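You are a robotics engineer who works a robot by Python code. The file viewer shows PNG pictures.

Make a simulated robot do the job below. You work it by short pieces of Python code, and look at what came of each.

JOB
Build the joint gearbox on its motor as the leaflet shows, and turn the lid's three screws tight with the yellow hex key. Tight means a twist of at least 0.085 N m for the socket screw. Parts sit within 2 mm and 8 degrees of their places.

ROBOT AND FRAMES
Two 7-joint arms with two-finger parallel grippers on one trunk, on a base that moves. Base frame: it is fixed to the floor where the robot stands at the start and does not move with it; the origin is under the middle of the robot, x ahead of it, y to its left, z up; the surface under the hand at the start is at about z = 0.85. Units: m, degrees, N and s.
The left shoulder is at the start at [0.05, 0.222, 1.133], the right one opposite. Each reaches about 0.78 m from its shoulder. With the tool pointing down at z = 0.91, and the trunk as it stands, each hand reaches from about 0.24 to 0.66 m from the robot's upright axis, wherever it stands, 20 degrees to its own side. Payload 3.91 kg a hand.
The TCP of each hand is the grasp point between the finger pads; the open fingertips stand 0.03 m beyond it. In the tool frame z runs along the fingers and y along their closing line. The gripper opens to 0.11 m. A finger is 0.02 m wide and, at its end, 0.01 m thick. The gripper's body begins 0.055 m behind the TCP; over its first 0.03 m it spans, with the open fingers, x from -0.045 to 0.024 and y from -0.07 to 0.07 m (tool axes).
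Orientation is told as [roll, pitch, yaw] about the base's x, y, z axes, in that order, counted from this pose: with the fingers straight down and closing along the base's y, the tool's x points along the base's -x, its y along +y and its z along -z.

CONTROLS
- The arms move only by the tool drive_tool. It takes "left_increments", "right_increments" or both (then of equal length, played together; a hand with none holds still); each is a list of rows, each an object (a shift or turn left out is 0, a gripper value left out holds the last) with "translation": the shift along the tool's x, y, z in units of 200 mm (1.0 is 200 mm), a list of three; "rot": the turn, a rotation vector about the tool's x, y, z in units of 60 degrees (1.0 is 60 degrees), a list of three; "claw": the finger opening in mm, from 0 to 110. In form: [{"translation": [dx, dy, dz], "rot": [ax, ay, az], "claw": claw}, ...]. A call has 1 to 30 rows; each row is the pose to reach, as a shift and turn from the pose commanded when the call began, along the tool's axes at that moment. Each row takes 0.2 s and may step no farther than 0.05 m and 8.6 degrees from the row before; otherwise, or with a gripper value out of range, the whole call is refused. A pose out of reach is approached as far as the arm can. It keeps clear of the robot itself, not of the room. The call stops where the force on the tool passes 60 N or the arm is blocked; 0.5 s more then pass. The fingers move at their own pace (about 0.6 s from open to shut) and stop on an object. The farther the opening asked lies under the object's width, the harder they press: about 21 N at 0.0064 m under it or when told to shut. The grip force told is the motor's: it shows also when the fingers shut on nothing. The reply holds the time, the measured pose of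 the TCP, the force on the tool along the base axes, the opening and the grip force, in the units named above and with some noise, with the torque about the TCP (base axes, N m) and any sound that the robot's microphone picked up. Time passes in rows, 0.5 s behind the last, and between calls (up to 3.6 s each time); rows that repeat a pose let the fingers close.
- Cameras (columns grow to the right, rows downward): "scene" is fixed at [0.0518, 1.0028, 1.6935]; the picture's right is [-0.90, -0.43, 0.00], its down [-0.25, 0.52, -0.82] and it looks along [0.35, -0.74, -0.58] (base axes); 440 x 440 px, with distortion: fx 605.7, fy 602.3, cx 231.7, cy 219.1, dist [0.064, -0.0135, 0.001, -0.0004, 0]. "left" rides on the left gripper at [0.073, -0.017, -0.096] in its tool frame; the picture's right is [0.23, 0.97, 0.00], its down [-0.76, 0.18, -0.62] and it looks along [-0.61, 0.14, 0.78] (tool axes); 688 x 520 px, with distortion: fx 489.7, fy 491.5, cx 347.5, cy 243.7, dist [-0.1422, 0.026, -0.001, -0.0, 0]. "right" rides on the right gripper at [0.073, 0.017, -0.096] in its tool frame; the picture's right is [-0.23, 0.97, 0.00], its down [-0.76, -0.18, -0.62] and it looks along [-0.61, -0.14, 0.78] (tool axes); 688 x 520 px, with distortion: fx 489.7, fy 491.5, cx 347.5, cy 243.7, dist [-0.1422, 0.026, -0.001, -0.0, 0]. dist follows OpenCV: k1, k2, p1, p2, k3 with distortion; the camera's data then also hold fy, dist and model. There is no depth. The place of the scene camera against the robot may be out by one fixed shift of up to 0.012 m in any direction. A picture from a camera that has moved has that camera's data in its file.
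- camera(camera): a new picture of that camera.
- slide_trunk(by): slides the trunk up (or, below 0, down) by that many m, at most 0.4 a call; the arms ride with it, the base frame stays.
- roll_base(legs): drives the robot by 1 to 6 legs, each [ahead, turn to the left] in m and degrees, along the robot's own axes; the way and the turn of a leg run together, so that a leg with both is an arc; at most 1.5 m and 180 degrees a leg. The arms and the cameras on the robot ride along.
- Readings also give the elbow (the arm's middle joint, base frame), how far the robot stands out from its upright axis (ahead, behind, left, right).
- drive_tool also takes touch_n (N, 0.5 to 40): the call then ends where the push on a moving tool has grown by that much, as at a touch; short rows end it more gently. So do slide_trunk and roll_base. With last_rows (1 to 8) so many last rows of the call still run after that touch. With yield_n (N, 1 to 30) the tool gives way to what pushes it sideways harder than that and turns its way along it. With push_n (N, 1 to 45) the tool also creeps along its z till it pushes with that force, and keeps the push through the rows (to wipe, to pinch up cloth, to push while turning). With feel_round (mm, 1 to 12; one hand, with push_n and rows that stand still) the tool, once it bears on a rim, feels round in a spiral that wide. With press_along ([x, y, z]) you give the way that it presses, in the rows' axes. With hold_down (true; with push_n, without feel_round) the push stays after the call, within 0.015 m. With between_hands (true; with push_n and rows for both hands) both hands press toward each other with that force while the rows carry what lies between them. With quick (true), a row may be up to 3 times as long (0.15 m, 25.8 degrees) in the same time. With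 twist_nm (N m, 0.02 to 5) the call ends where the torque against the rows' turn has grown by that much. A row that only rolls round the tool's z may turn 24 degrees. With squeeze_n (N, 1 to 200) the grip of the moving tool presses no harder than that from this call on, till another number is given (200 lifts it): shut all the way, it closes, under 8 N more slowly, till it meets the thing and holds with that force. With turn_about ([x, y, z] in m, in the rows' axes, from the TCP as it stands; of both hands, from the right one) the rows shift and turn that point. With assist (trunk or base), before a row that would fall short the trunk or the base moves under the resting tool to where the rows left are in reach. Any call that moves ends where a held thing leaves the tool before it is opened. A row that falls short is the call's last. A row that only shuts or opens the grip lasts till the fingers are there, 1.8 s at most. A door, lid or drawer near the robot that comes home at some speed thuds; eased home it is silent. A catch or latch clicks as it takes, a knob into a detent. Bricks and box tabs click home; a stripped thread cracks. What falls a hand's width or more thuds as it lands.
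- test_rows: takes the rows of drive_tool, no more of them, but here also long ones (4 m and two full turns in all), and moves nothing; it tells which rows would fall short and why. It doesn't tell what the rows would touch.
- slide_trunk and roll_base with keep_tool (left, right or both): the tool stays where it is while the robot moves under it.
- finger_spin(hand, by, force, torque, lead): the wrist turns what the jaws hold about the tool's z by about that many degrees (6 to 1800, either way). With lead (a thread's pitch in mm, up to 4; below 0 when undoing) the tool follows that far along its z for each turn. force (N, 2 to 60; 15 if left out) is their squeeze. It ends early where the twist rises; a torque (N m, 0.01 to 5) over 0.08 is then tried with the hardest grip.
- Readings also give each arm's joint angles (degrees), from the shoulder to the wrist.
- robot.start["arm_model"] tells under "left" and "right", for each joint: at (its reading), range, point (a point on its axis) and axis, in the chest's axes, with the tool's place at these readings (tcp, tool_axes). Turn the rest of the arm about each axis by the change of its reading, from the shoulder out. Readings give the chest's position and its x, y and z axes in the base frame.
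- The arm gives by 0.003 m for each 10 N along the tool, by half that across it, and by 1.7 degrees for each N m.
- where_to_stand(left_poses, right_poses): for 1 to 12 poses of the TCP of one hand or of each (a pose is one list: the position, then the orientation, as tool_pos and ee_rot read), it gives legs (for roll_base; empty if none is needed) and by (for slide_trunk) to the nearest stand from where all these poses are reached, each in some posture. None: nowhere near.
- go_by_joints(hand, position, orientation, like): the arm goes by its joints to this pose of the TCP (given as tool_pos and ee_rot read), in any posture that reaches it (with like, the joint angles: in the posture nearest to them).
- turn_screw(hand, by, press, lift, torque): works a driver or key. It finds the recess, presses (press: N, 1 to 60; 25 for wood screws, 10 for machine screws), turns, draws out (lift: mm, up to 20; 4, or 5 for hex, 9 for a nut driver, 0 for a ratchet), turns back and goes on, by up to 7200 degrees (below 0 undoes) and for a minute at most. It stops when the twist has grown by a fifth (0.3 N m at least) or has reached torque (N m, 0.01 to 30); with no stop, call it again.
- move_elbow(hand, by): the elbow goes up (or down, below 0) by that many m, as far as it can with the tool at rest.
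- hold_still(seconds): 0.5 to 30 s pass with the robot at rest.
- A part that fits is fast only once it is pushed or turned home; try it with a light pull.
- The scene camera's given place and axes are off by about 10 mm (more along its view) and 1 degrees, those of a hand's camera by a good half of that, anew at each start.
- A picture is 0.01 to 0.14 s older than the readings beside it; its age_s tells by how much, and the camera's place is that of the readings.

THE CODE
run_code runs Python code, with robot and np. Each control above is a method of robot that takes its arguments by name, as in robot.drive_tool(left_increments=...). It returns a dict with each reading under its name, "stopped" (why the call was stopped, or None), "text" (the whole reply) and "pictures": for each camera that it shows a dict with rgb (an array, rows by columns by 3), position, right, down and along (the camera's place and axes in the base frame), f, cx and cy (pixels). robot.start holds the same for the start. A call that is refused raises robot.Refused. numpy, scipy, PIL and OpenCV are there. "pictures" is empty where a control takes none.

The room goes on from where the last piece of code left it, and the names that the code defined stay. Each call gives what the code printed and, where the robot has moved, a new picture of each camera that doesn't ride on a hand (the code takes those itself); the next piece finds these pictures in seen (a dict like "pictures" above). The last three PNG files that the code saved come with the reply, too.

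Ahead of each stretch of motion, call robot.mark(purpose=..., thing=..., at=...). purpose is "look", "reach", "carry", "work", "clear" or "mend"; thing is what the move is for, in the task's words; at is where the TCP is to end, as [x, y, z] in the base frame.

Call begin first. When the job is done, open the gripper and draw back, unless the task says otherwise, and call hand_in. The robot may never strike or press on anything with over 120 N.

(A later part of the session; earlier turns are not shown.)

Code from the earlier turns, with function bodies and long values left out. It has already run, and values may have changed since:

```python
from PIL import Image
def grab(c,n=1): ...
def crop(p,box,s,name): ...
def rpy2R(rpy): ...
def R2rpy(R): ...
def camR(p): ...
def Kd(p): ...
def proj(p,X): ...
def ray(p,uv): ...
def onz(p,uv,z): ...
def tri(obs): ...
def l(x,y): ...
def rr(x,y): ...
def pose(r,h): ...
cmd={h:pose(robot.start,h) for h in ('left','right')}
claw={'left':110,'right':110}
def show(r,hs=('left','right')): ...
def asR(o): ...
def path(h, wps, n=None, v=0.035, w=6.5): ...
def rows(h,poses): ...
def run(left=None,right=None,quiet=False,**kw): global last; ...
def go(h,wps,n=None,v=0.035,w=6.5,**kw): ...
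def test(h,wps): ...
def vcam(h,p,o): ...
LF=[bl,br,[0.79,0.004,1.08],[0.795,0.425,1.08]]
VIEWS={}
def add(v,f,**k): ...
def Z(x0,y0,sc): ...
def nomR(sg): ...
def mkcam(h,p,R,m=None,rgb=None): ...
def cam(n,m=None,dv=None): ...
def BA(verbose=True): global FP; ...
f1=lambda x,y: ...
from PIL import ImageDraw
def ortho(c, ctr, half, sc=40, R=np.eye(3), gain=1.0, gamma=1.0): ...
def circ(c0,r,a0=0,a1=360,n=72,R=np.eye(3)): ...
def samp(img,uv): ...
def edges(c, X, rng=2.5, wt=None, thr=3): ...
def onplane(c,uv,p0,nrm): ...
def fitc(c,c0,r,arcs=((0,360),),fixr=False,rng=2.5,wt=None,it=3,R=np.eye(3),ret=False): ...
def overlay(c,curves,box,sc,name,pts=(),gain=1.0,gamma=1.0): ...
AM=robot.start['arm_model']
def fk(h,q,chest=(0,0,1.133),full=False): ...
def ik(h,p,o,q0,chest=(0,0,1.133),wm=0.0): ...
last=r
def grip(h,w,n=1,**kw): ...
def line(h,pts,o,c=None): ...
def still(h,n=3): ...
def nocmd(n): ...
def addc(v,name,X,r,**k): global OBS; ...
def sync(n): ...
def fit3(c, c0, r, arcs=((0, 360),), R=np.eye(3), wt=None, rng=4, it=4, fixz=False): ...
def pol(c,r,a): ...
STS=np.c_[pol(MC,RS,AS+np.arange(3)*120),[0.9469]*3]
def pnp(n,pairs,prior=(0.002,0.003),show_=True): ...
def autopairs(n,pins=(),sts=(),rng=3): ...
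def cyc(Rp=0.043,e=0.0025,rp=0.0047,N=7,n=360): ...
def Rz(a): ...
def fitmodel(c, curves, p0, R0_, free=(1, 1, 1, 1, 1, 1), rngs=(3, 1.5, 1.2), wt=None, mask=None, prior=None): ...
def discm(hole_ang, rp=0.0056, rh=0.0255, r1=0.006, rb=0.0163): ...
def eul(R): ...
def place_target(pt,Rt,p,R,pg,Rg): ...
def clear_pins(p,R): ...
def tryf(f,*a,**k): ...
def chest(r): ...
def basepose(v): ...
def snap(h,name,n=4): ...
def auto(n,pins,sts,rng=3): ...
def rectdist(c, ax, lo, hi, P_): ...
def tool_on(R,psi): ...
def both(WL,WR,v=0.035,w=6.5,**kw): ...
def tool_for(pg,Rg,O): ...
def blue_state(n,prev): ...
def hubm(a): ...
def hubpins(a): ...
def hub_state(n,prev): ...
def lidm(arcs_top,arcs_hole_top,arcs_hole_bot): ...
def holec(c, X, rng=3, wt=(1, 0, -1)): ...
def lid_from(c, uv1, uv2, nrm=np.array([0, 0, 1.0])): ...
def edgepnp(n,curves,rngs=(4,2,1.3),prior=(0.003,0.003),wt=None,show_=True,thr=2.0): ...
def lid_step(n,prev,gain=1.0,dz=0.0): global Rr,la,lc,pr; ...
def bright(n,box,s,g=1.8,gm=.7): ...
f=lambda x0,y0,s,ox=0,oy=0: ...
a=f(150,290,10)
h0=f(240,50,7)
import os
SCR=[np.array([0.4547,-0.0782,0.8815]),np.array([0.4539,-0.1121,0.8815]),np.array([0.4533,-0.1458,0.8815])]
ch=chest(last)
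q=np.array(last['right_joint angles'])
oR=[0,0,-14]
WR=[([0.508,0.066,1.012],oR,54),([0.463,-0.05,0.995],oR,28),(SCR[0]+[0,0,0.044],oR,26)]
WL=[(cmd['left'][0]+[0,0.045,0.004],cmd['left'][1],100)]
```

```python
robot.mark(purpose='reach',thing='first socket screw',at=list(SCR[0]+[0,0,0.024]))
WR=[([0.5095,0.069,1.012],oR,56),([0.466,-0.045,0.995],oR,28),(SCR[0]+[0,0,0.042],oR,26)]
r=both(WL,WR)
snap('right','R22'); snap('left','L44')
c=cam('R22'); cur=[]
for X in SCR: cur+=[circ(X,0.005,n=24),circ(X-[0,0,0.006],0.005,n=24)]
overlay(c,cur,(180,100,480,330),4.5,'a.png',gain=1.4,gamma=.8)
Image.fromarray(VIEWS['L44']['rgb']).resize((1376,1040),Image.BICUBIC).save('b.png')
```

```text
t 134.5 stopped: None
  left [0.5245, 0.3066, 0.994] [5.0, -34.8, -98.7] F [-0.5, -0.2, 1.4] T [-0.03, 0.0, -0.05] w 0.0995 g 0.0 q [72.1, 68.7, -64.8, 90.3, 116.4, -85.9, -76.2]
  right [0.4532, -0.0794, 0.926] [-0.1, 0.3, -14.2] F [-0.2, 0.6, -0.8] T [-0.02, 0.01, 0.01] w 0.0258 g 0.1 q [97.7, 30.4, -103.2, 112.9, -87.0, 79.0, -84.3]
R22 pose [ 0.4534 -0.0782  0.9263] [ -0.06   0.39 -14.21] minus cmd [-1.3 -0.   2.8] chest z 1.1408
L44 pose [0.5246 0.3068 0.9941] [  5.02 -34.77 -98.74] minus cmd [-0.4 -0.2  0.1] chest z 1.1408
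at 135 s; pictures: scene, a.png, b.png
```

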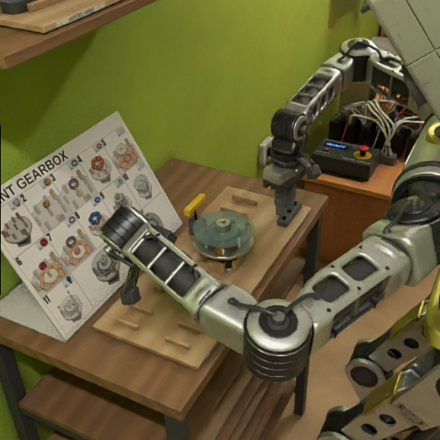

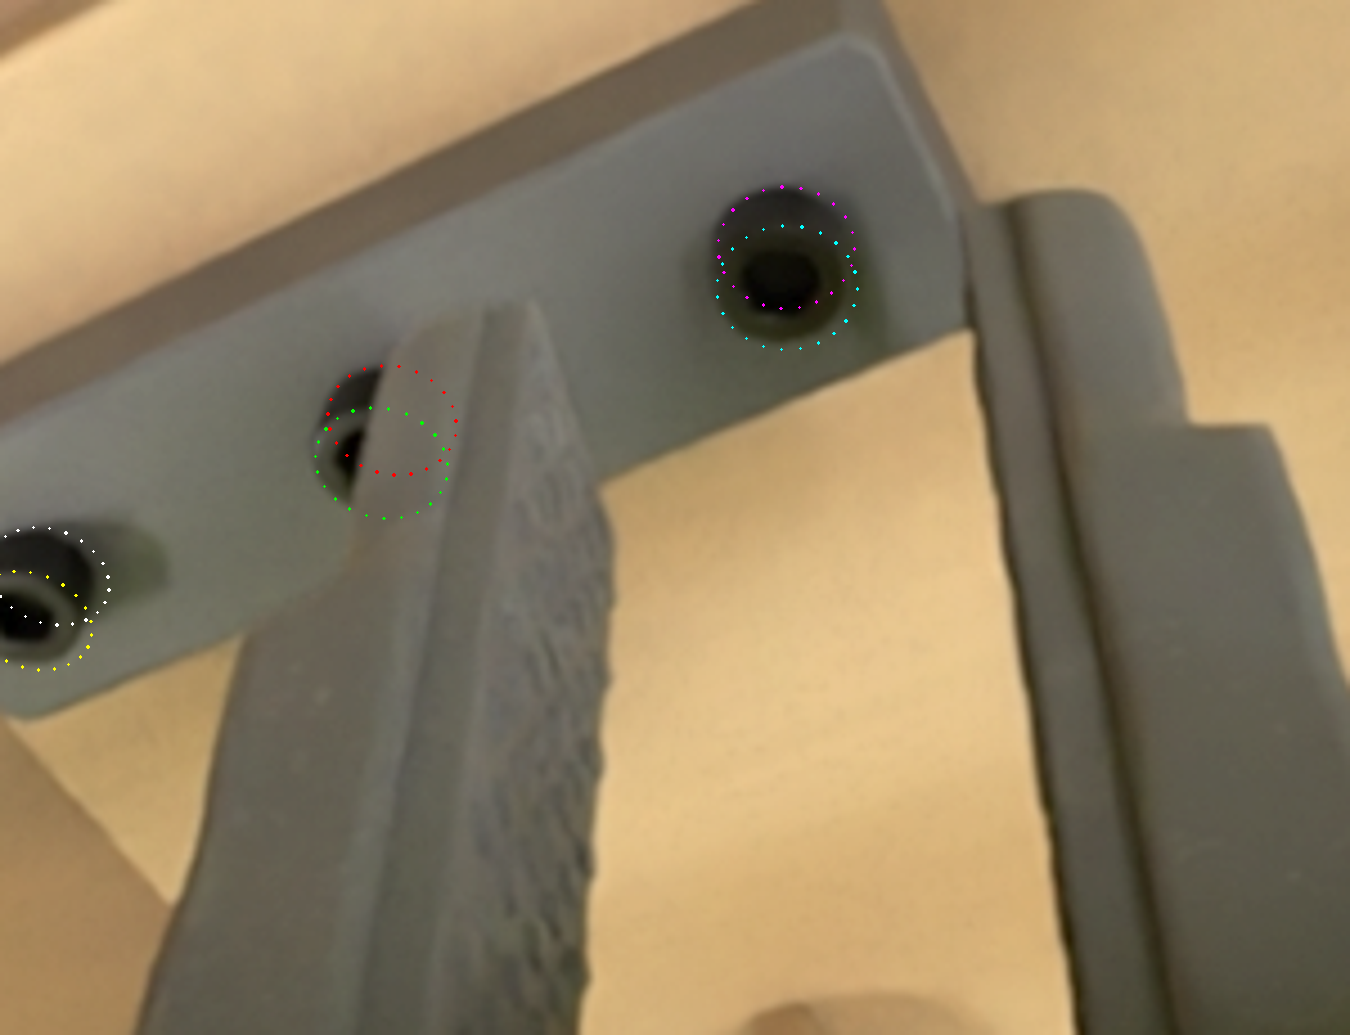

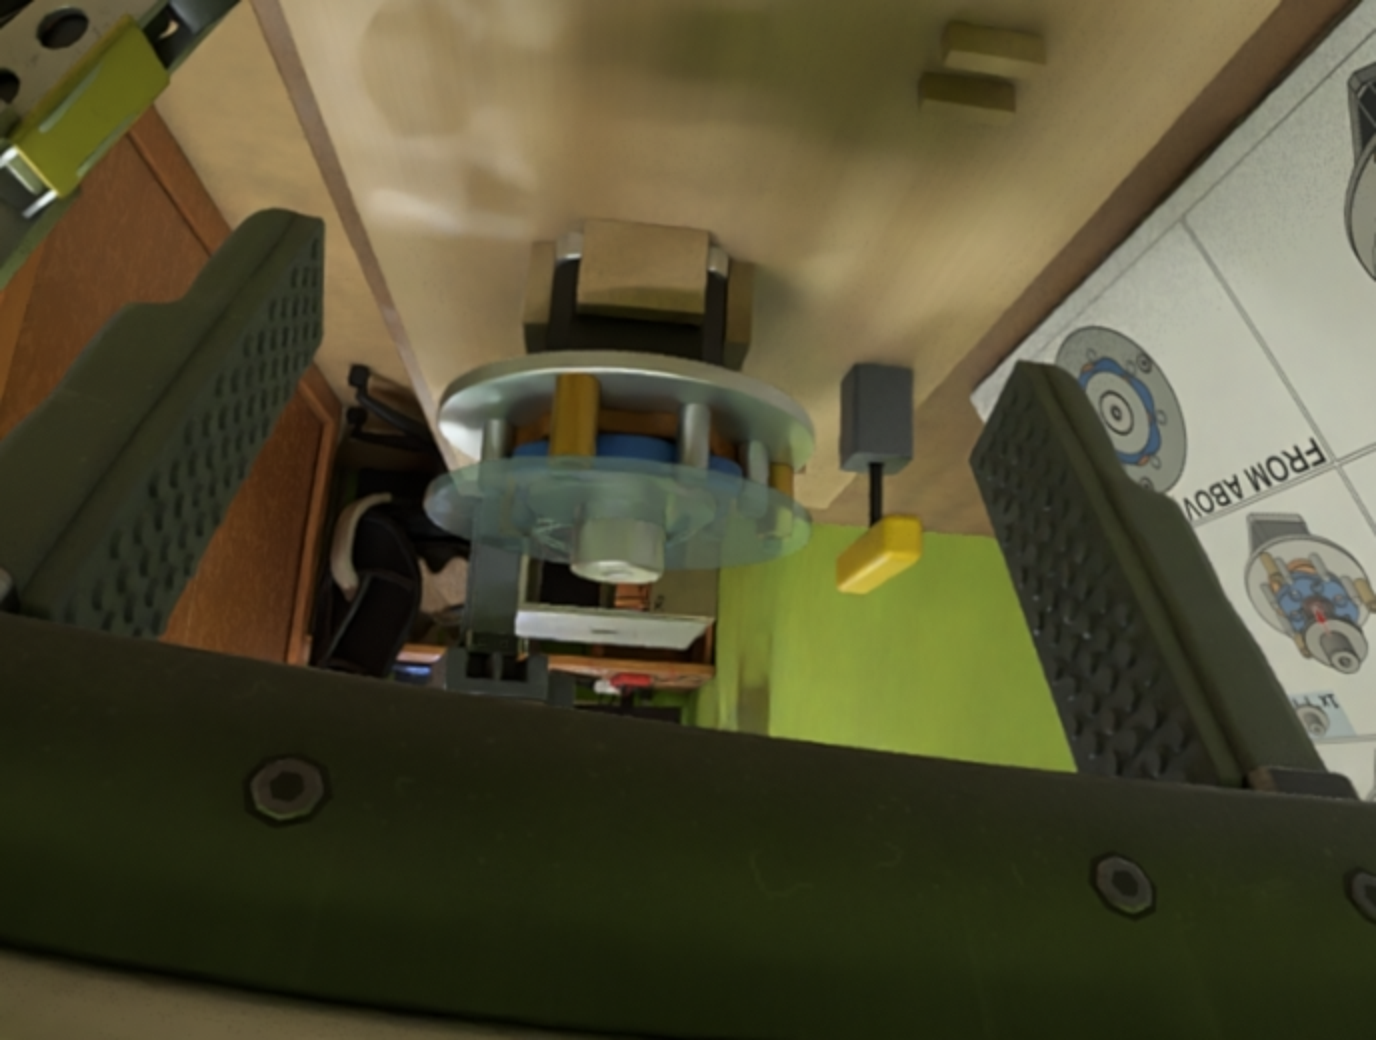

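```python
c=cam('R22')
I=ortho(c,SCR[0],0.009,50,gain=3.0,gamma=.8); D=ImageDraw.Draw(I)
for X in circ(SCR[0],0.005,n=36): u=I.to(X); D.ellipse([u[0]-1.5,u[1]-1.5,u[0]+1.5,u[1]+1.5],fill='cyan')
u=I.to(SCR[0]); D.ellipse([u[0]-2.5,u[1]-2.5,u[0]+2.5,u[1]+2.5],fill='red'); I.save('a.png')
I=ortho(c,SCR[2],0.009,50,gain=3.0,gamma=.8); D=ImageDraw.Draw(I)
for X in circ(SCR[2],0.005,n=36): u=I.to(X); D.ellipse([u[0]-1.5,u[1]-1.5,u[0]+1.5,u[1]+1.5],fill='cyan')
u=I.to(SCR[2]); D.ellipse([u[0]-2.5,u[1]-2.5,u[0]+2.5,u[1]+2.5],fill='red'); I.save('b.png')
p,R=c['tool']
def tpts(c,L): p,R=c['tool']; return [p+R@np.array(x) for x in L]
cur=[np.array(tpts(c,[[x,s*0.0129,0.03] for x in np.linspace(-.01,.01,9)]+[[x,s*0.0129,z] for z in np.linspace(0,.03,13) for x in (-.01,.01)])) for s in (-1,1)]
overlay(c,cur,(240,110,450,330),5,'c.png',gain=1.5,gamma=.8)
```

```text
at 135 s; pictures: a.png, b.png, c.png
```

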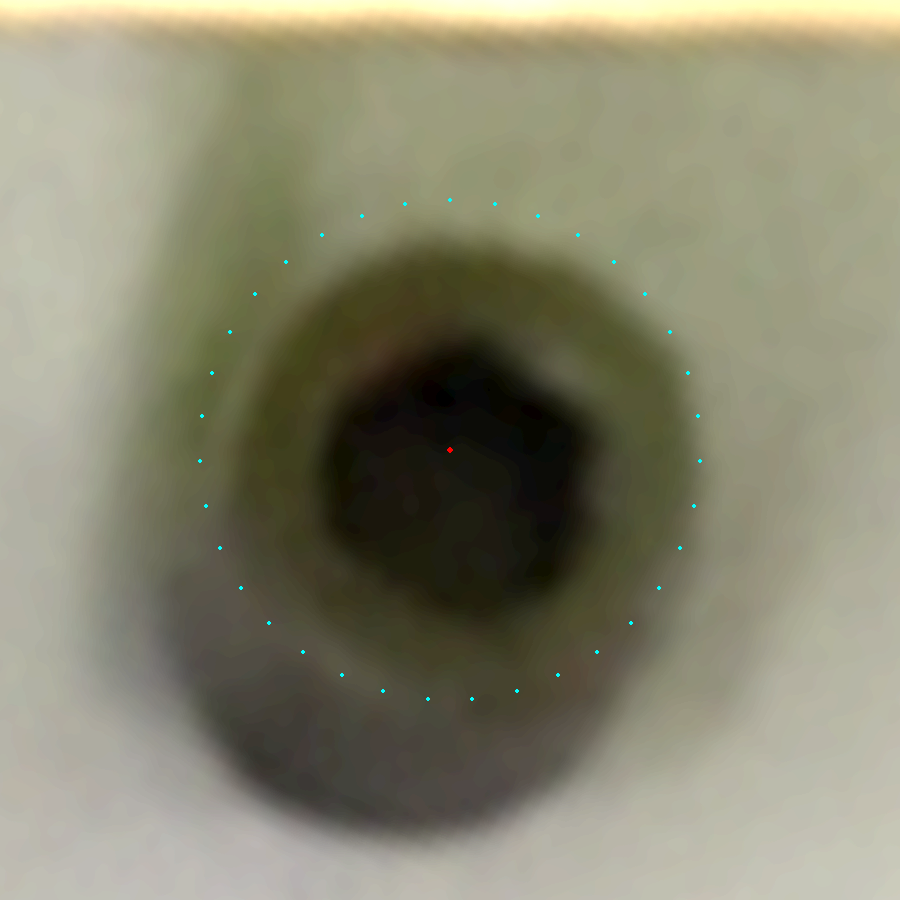

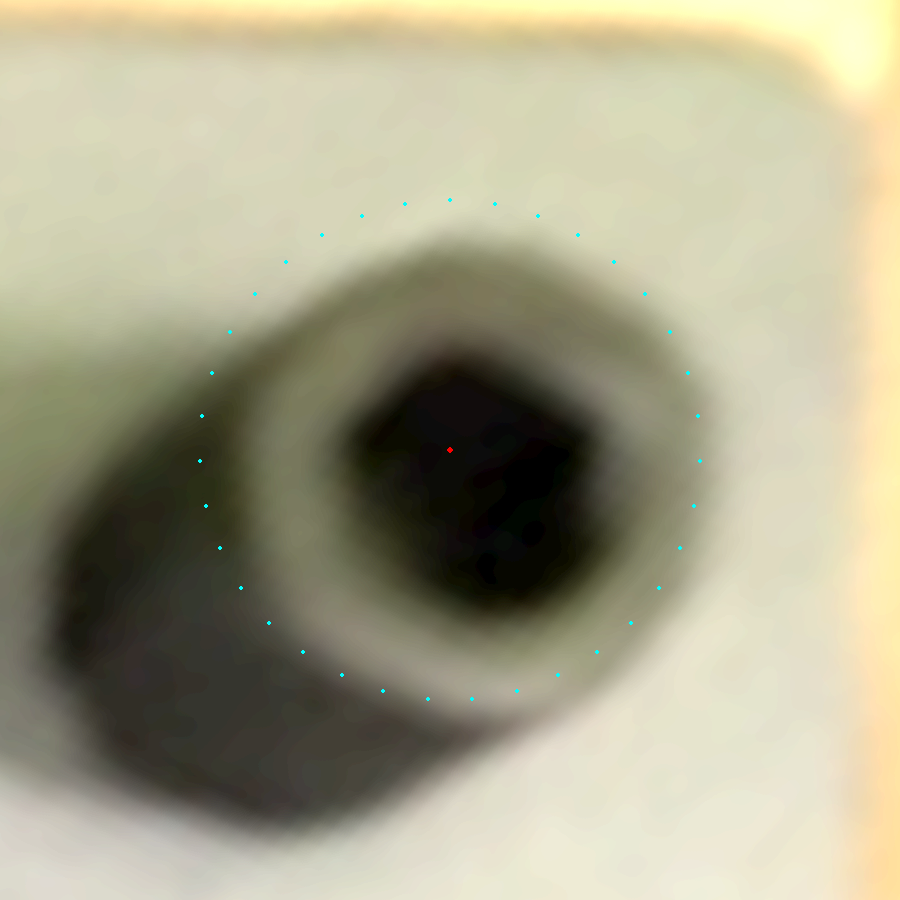

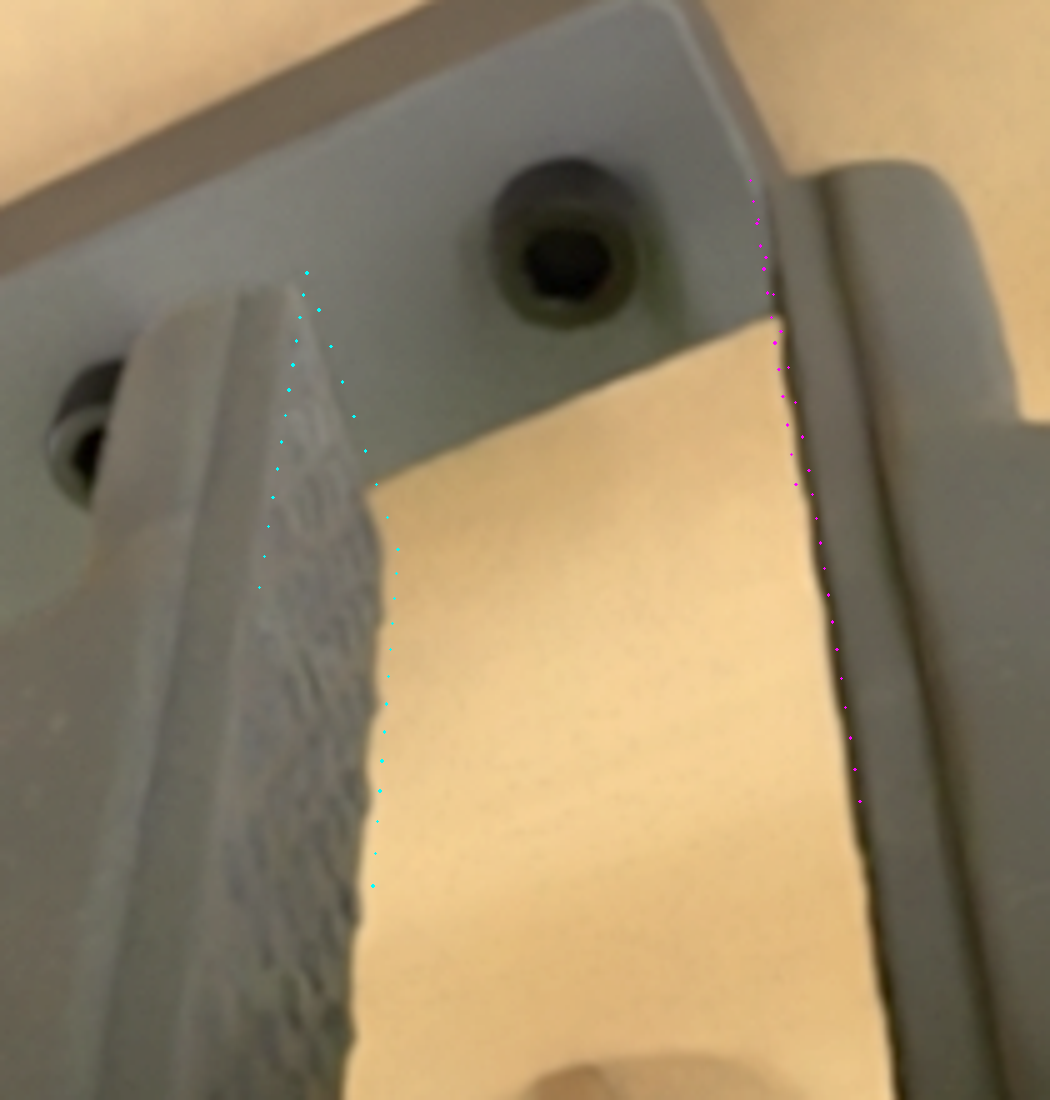

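```python
sync('R22')
S1=SCR[0]+[-0.00056,-0.00032,0]
r=go('right',[(np.r_[S1[:2],0.9052],oR,17)],n=4)
snap('right','R23')
def headview(n,X,fn,half=0.009,gain=3.0):
    c=cam(n); I=ortho(c,X,half,50,gain=gain,gamma=.8); D=ImageDraw.Draw(I)
    for Y in circ(X,0.005,n=36): u=I.to(Y); D.ellipse([u[0]-1.5,u[1]-1.5,u[0]+1.5,u[1]+1.5],fill='cyan')
    for Y in circ(X-[0,0,0.006],0.005,n=36):
        u=I.to(onz(c,proj(c,Y),X[2])); D.ellipse([u[0]-1.5,u[1]-1.5,u[0]+1.5,u[1]+1.5],fill='magenta')
    u=I.to(X); D.ellipse([u[0]-2.5,u[1]-2.5,u[0]+2.5,u[1]+2.5],fill='red'); I.save(fn); return I
c=cam('R23'); p,R=c['tool']; X=p+R[:,2]*(0.8815-p[2])/R[2,2]
I=headview('R23',X,'a.png'); print(X)
bright('R23',(200,100,480,330),4.5,1.4,.8).save('b.png')
```

```text
sync [-1.3011 -0.0326  2.8026] [ 0.4534 -0.0782  0.9263] [ -0.0644   0.3881 -14.2116]
t 136.0 stopped: None
  right [0.4527, -0.0776, 0.9055] [-0.3, -0.2, -14.1] F [-0.8, -0.3, 3.0] T [0.04, 0.07, 0.0] w 0.0174 g 0.1 q [95.5, 29.8, -104.8, 112.7, -90.4, 77.2, -83.5]
R23 pose [ 0.4532 -0.0776  0.9059] [ -0.27  -0.24 -14.07] minus cmd [-1.   1.   0.7] chest z 1.1408
[ 0.4532 -0.0777  0.8815]
at 136 s; pictures: scene, a.png, b.png
```

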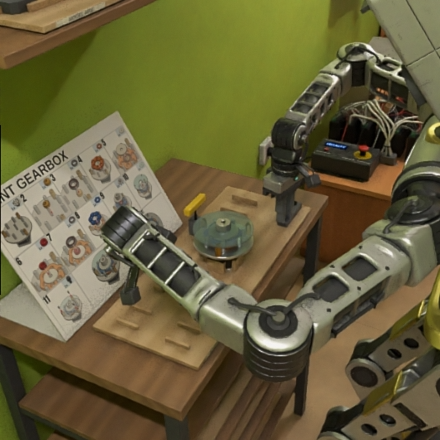

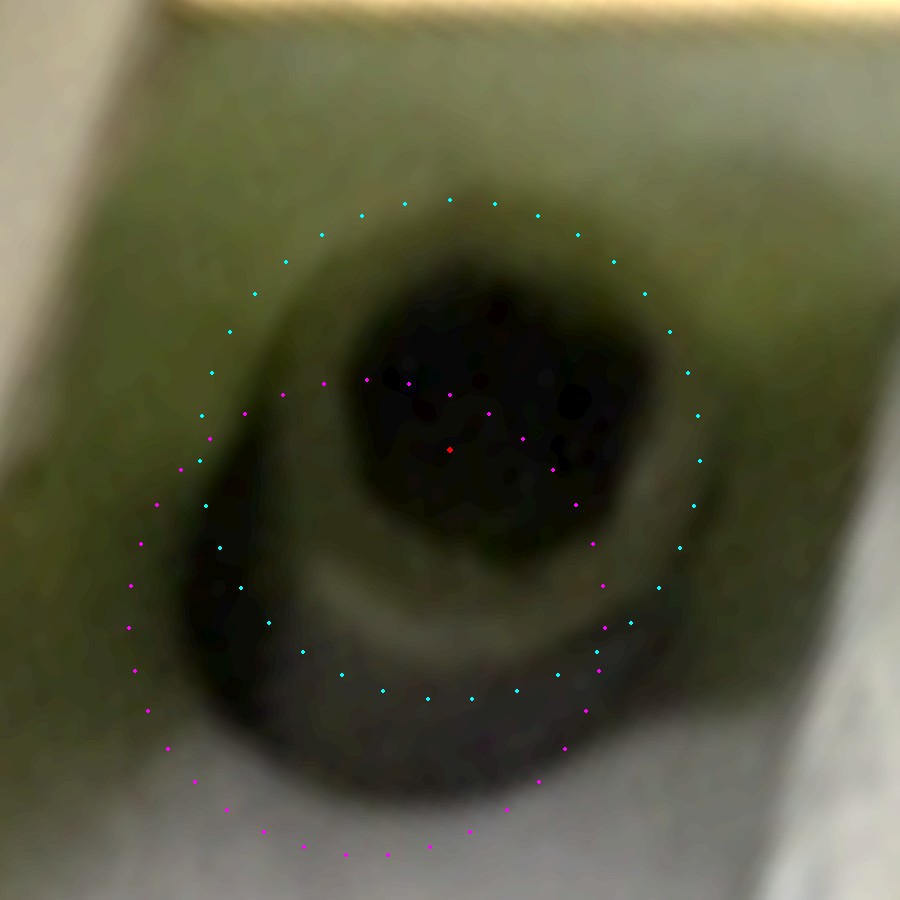

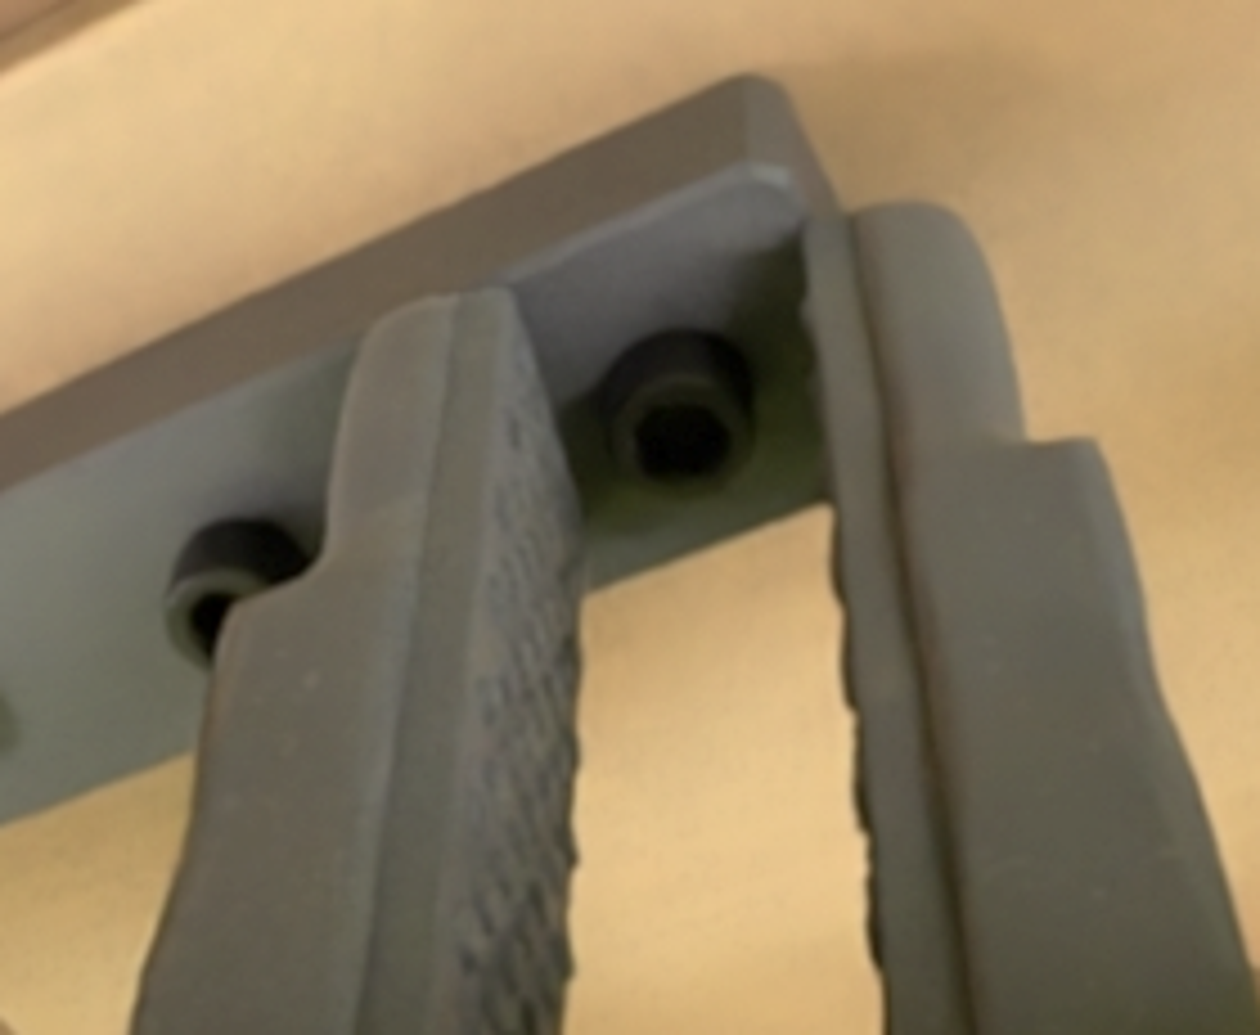

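```python
F=[]
for i in range(8):
    r=robot.camera(camera='right'); F.append(r.get('right_force'))
print(F, r.get('time_s'), list(r.keys()))
I=headview('R23',SCR[1],'a.png')
I=headview('R22',SCR[1],'b.png')
c=cam('R23'); I=ortho(c,np.array([0.454,-0.085,0.8735]),0.03,16,gain=2,gamma=.8); I.save('c.png')
```

```text
[None, None, None, None, None, None, None, None] None ['stopped', 'text', 'taken', 'pictures']
at 136 s; pictures: a.png, b.png, c.png
```

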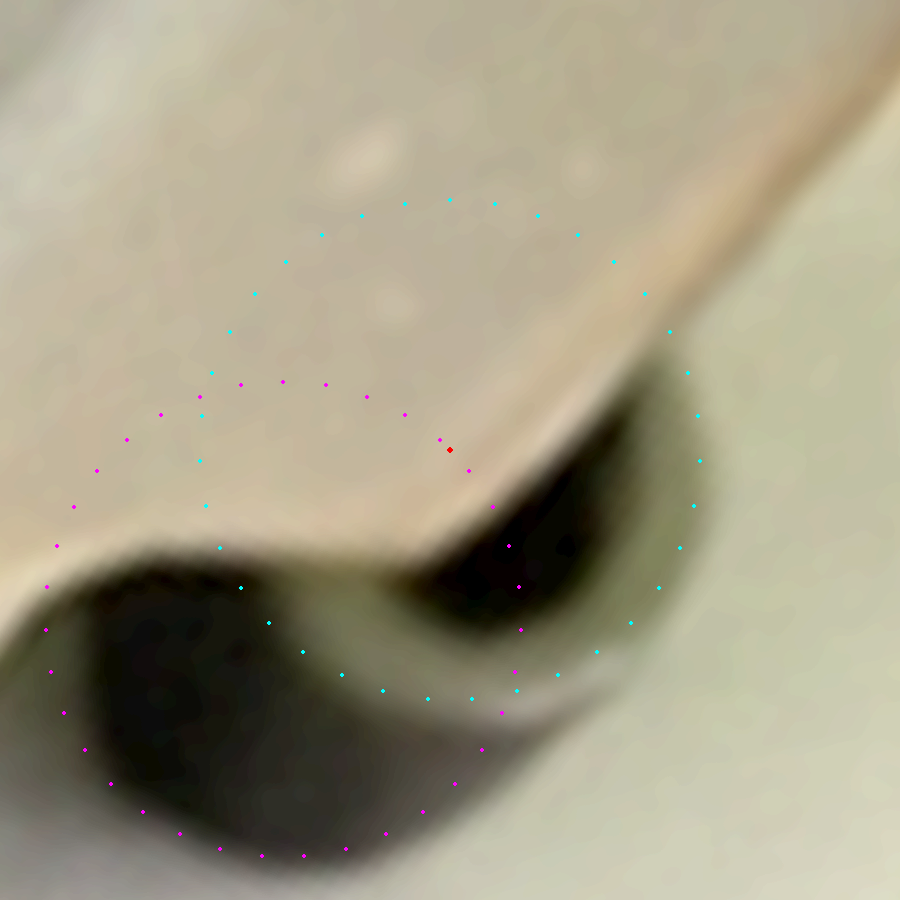

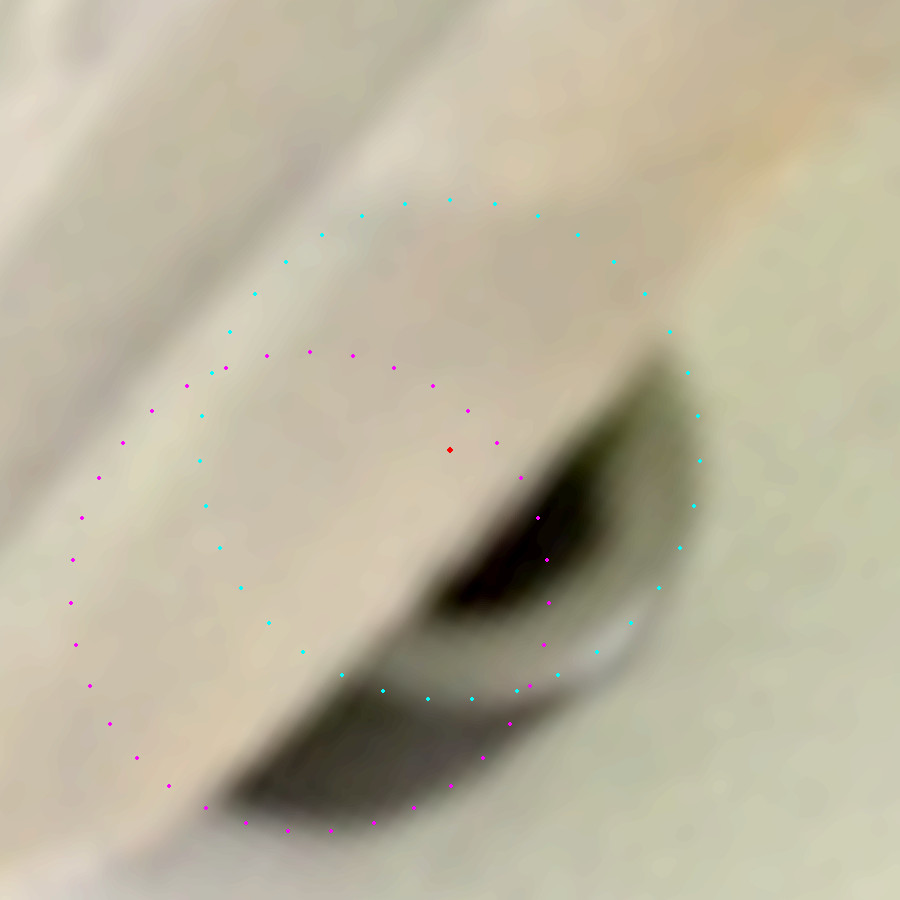

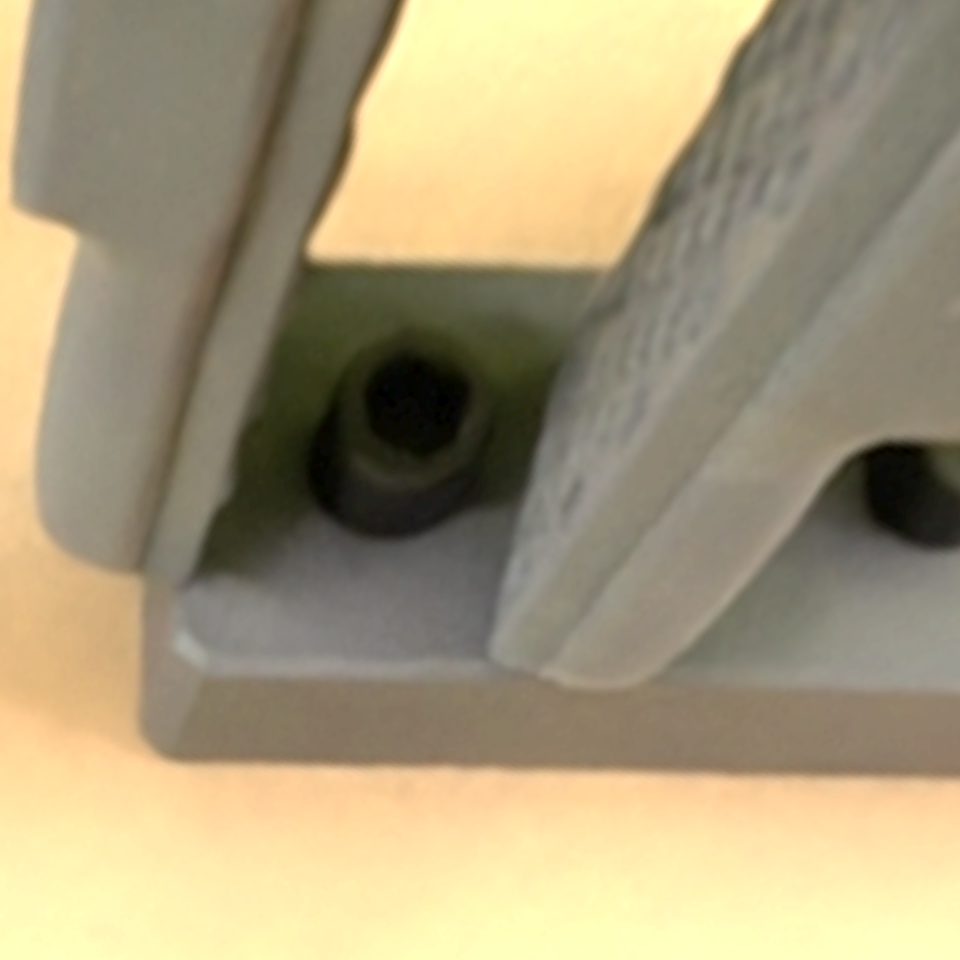

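```python
p0=cmd['right'][0]+[0.0009,-0.0009,0.0008]
r=run(right=[(p0,cmd['right'][1],13),(p0,cmd['right'][1],0),(p0,cmd['right'][1],0)])
snap('right','R24')
c=cam('R24'); p,R=c['tool']; X=p+R[:,2]*(0.8815-p[2])/R[2,2]
I=headview('R24',X,'a.png',gain=4); print(X)
bright('R24',(250,100,450,280),6,2,.8).save('b.png')
```

```text
t 136.9 stopped: None
  right [0.4547, -0.079, 0.9064] [-0.2, -0.1, -14.1] F [-1.8, 0.7, -0.2] T [0.06, 0.04, -0.03] w 0.0087 g 20.8 q [95.5, 30.1, -104.8, 112.6, -90.3, 77.2, -83.8]
R24 pose [ 0.4543 -0.0787  0.9057] [ -0.12  -0.05 -14.08] minus cmd [-0.7  0.7 -0.3] chest z 1.1408
[ 0.4543 -0.0788  0.8815]
at 137 s; pictures: scene, a.png, b.png
```

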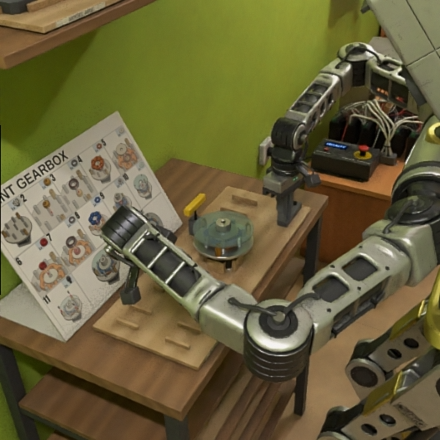

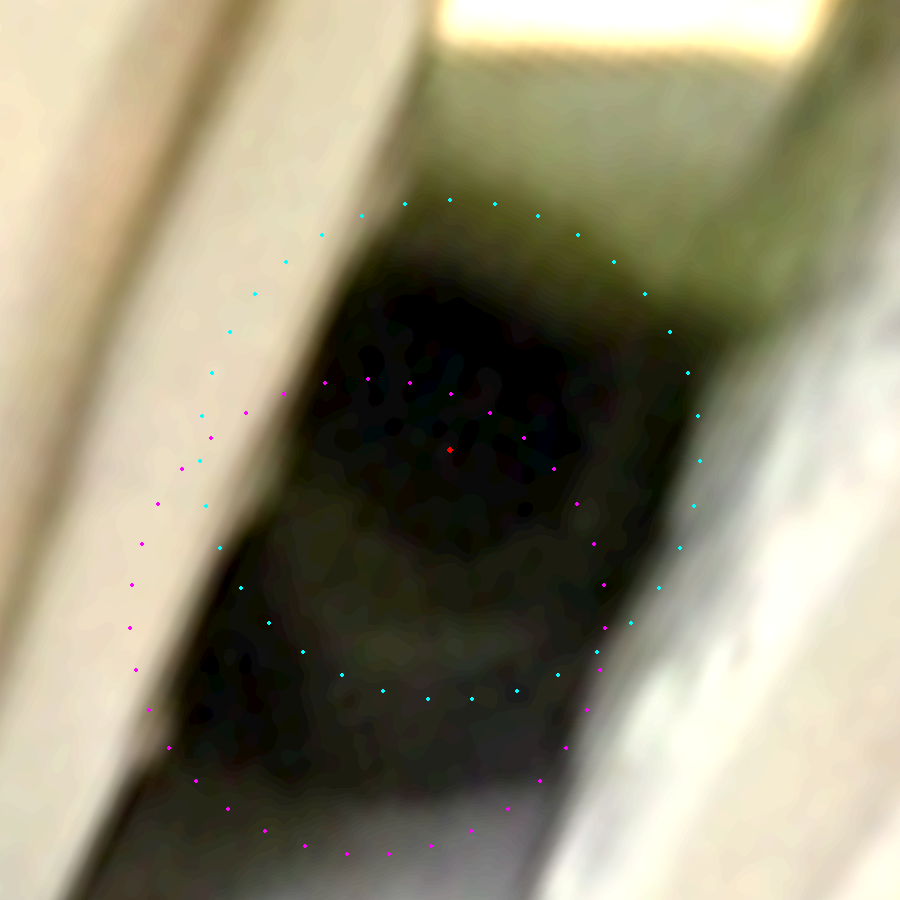

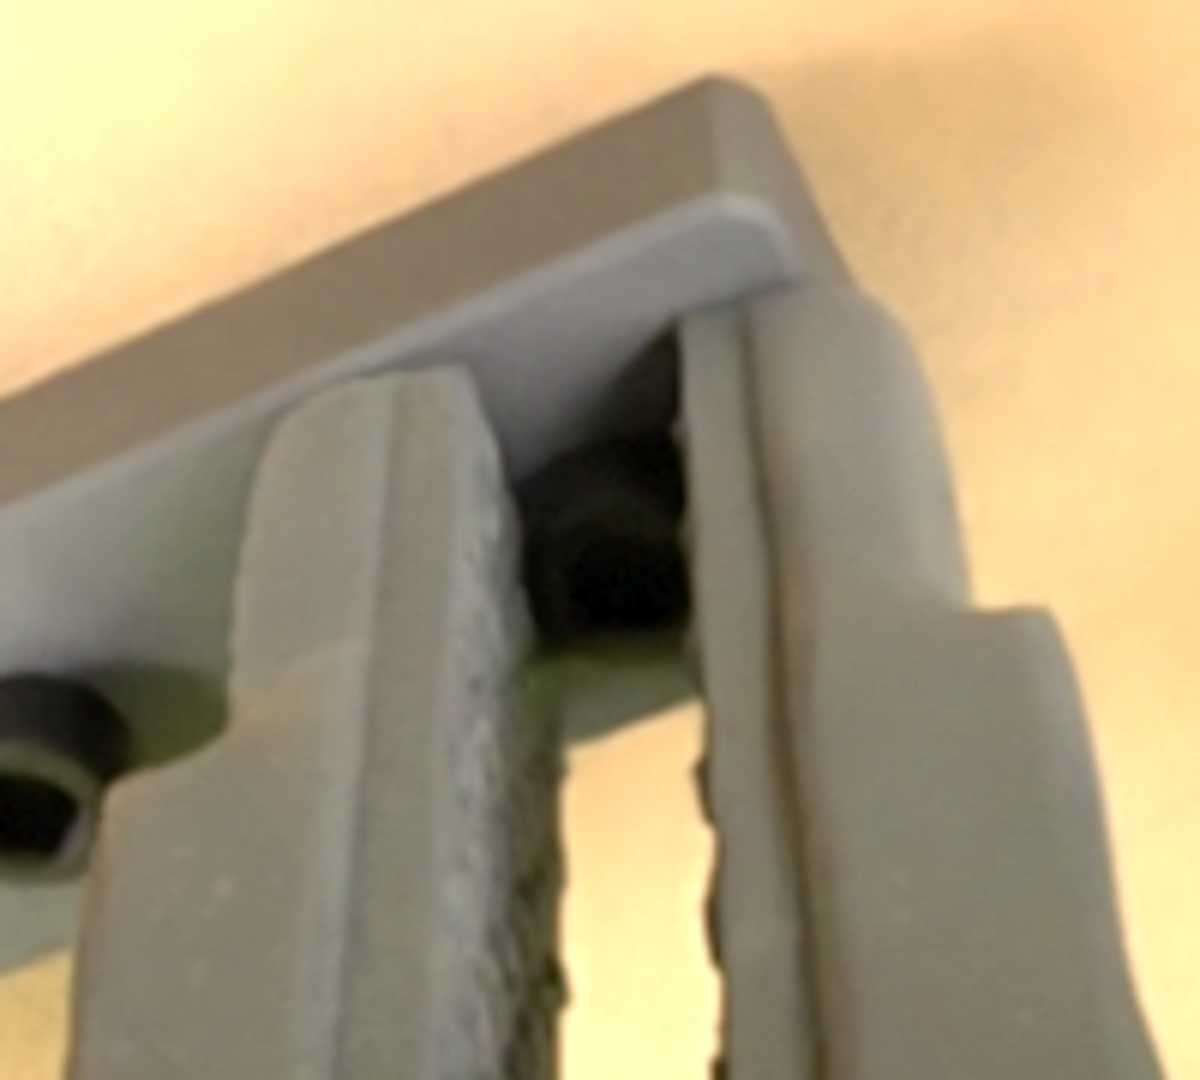

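```python
LA=STS[1]+[-0.0007,0.0011,0]
robot.mark(purpose='carry',thing='first socket screw',at=list(LA+[0,0,0.045]))
p0=cmd['right'][0]
W=[(p0+[0,0,0.022],oR,0),(np.r_[p0[:2],0.945],oR,0),([0.462,-0.02,1.015],oR,0),([0.496,0.135,1.028],oR,0),(np.r_[LA[:2],1.016],oR,0),(np.r_[LA[:2],1.002],oR,0)]
pp=path('right',W,v=0.035)
print(np.array([a[0] for a in pp]).round(4))
r=robot.test_rows(right_increments=rows('right',pp)); print(r['text'])
```

```text
[[ 0.455  -0.0794  0.9133]
 [ 0.455  -0.0794  0.9352]
 [ 0.4557 -0.0731  0.9674]
 [ 0.4584 -0.0483  0.9986]
 [ 0.4621 -0.0191  1.0152]
 [ 0.4673  0.0109  1.0201]
 [ 0.4745  0.0454  1.0239]
 [ 0.4829  0.0817  1.0265]
 [ 0.4915  0.1172  1.0278]
 [ 0.5005  0.1516  1.0243]
 [ 0.5033  0.1614  1.0103]
 [ 0.5033  0.1614  1.002 ]]
every row is in reach
at 137 s; pictures: scene
```

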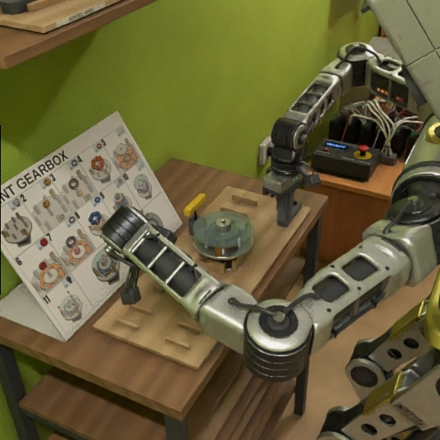

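```python
pp=[(p0+[0,0,0.003],pp[0][1],0),(p0+[0,0,0.013],pp[0][1],0)]+pp[1:]
r=run(right=pp)
snap('right','R25'); snap('left','L45')
bright('R25',(0,0,688,420),2,1.3,.8).save('a.png')
bright('L45',(200,160,420,330),6,1.3,.8).save('b.png')
bright('R25',(260,80,420,240),7,2,.8).save('c.png')
```

```text
t 139.9 stopped: None
  right [0.5031, 0.1596, 1.0016] [-0.2, -0.2, -14.1] F [-0.1, 0.5, -0.4] T [-0.03, -0.03, -0.02] w 0.0087 g 21.4 q [100.3, -18.5, -94.8, 55.2, -77.6, 89.1, -92.7]
R25 pose [0.5031 0.1605 1.0007] [ -0.18  -0.2  -14.06] minus cmd [-0.2 -0.9 -1.3] chest z 1.1426
L45 pose [0.5244 0.3066 0.9936] [  5.03 -34.72 -98.75] minus cmd [-0.6 -0.4 -0.4] chest z 1.1426
at 140 s; pictures: scene, a.png, b.png, c.png
```

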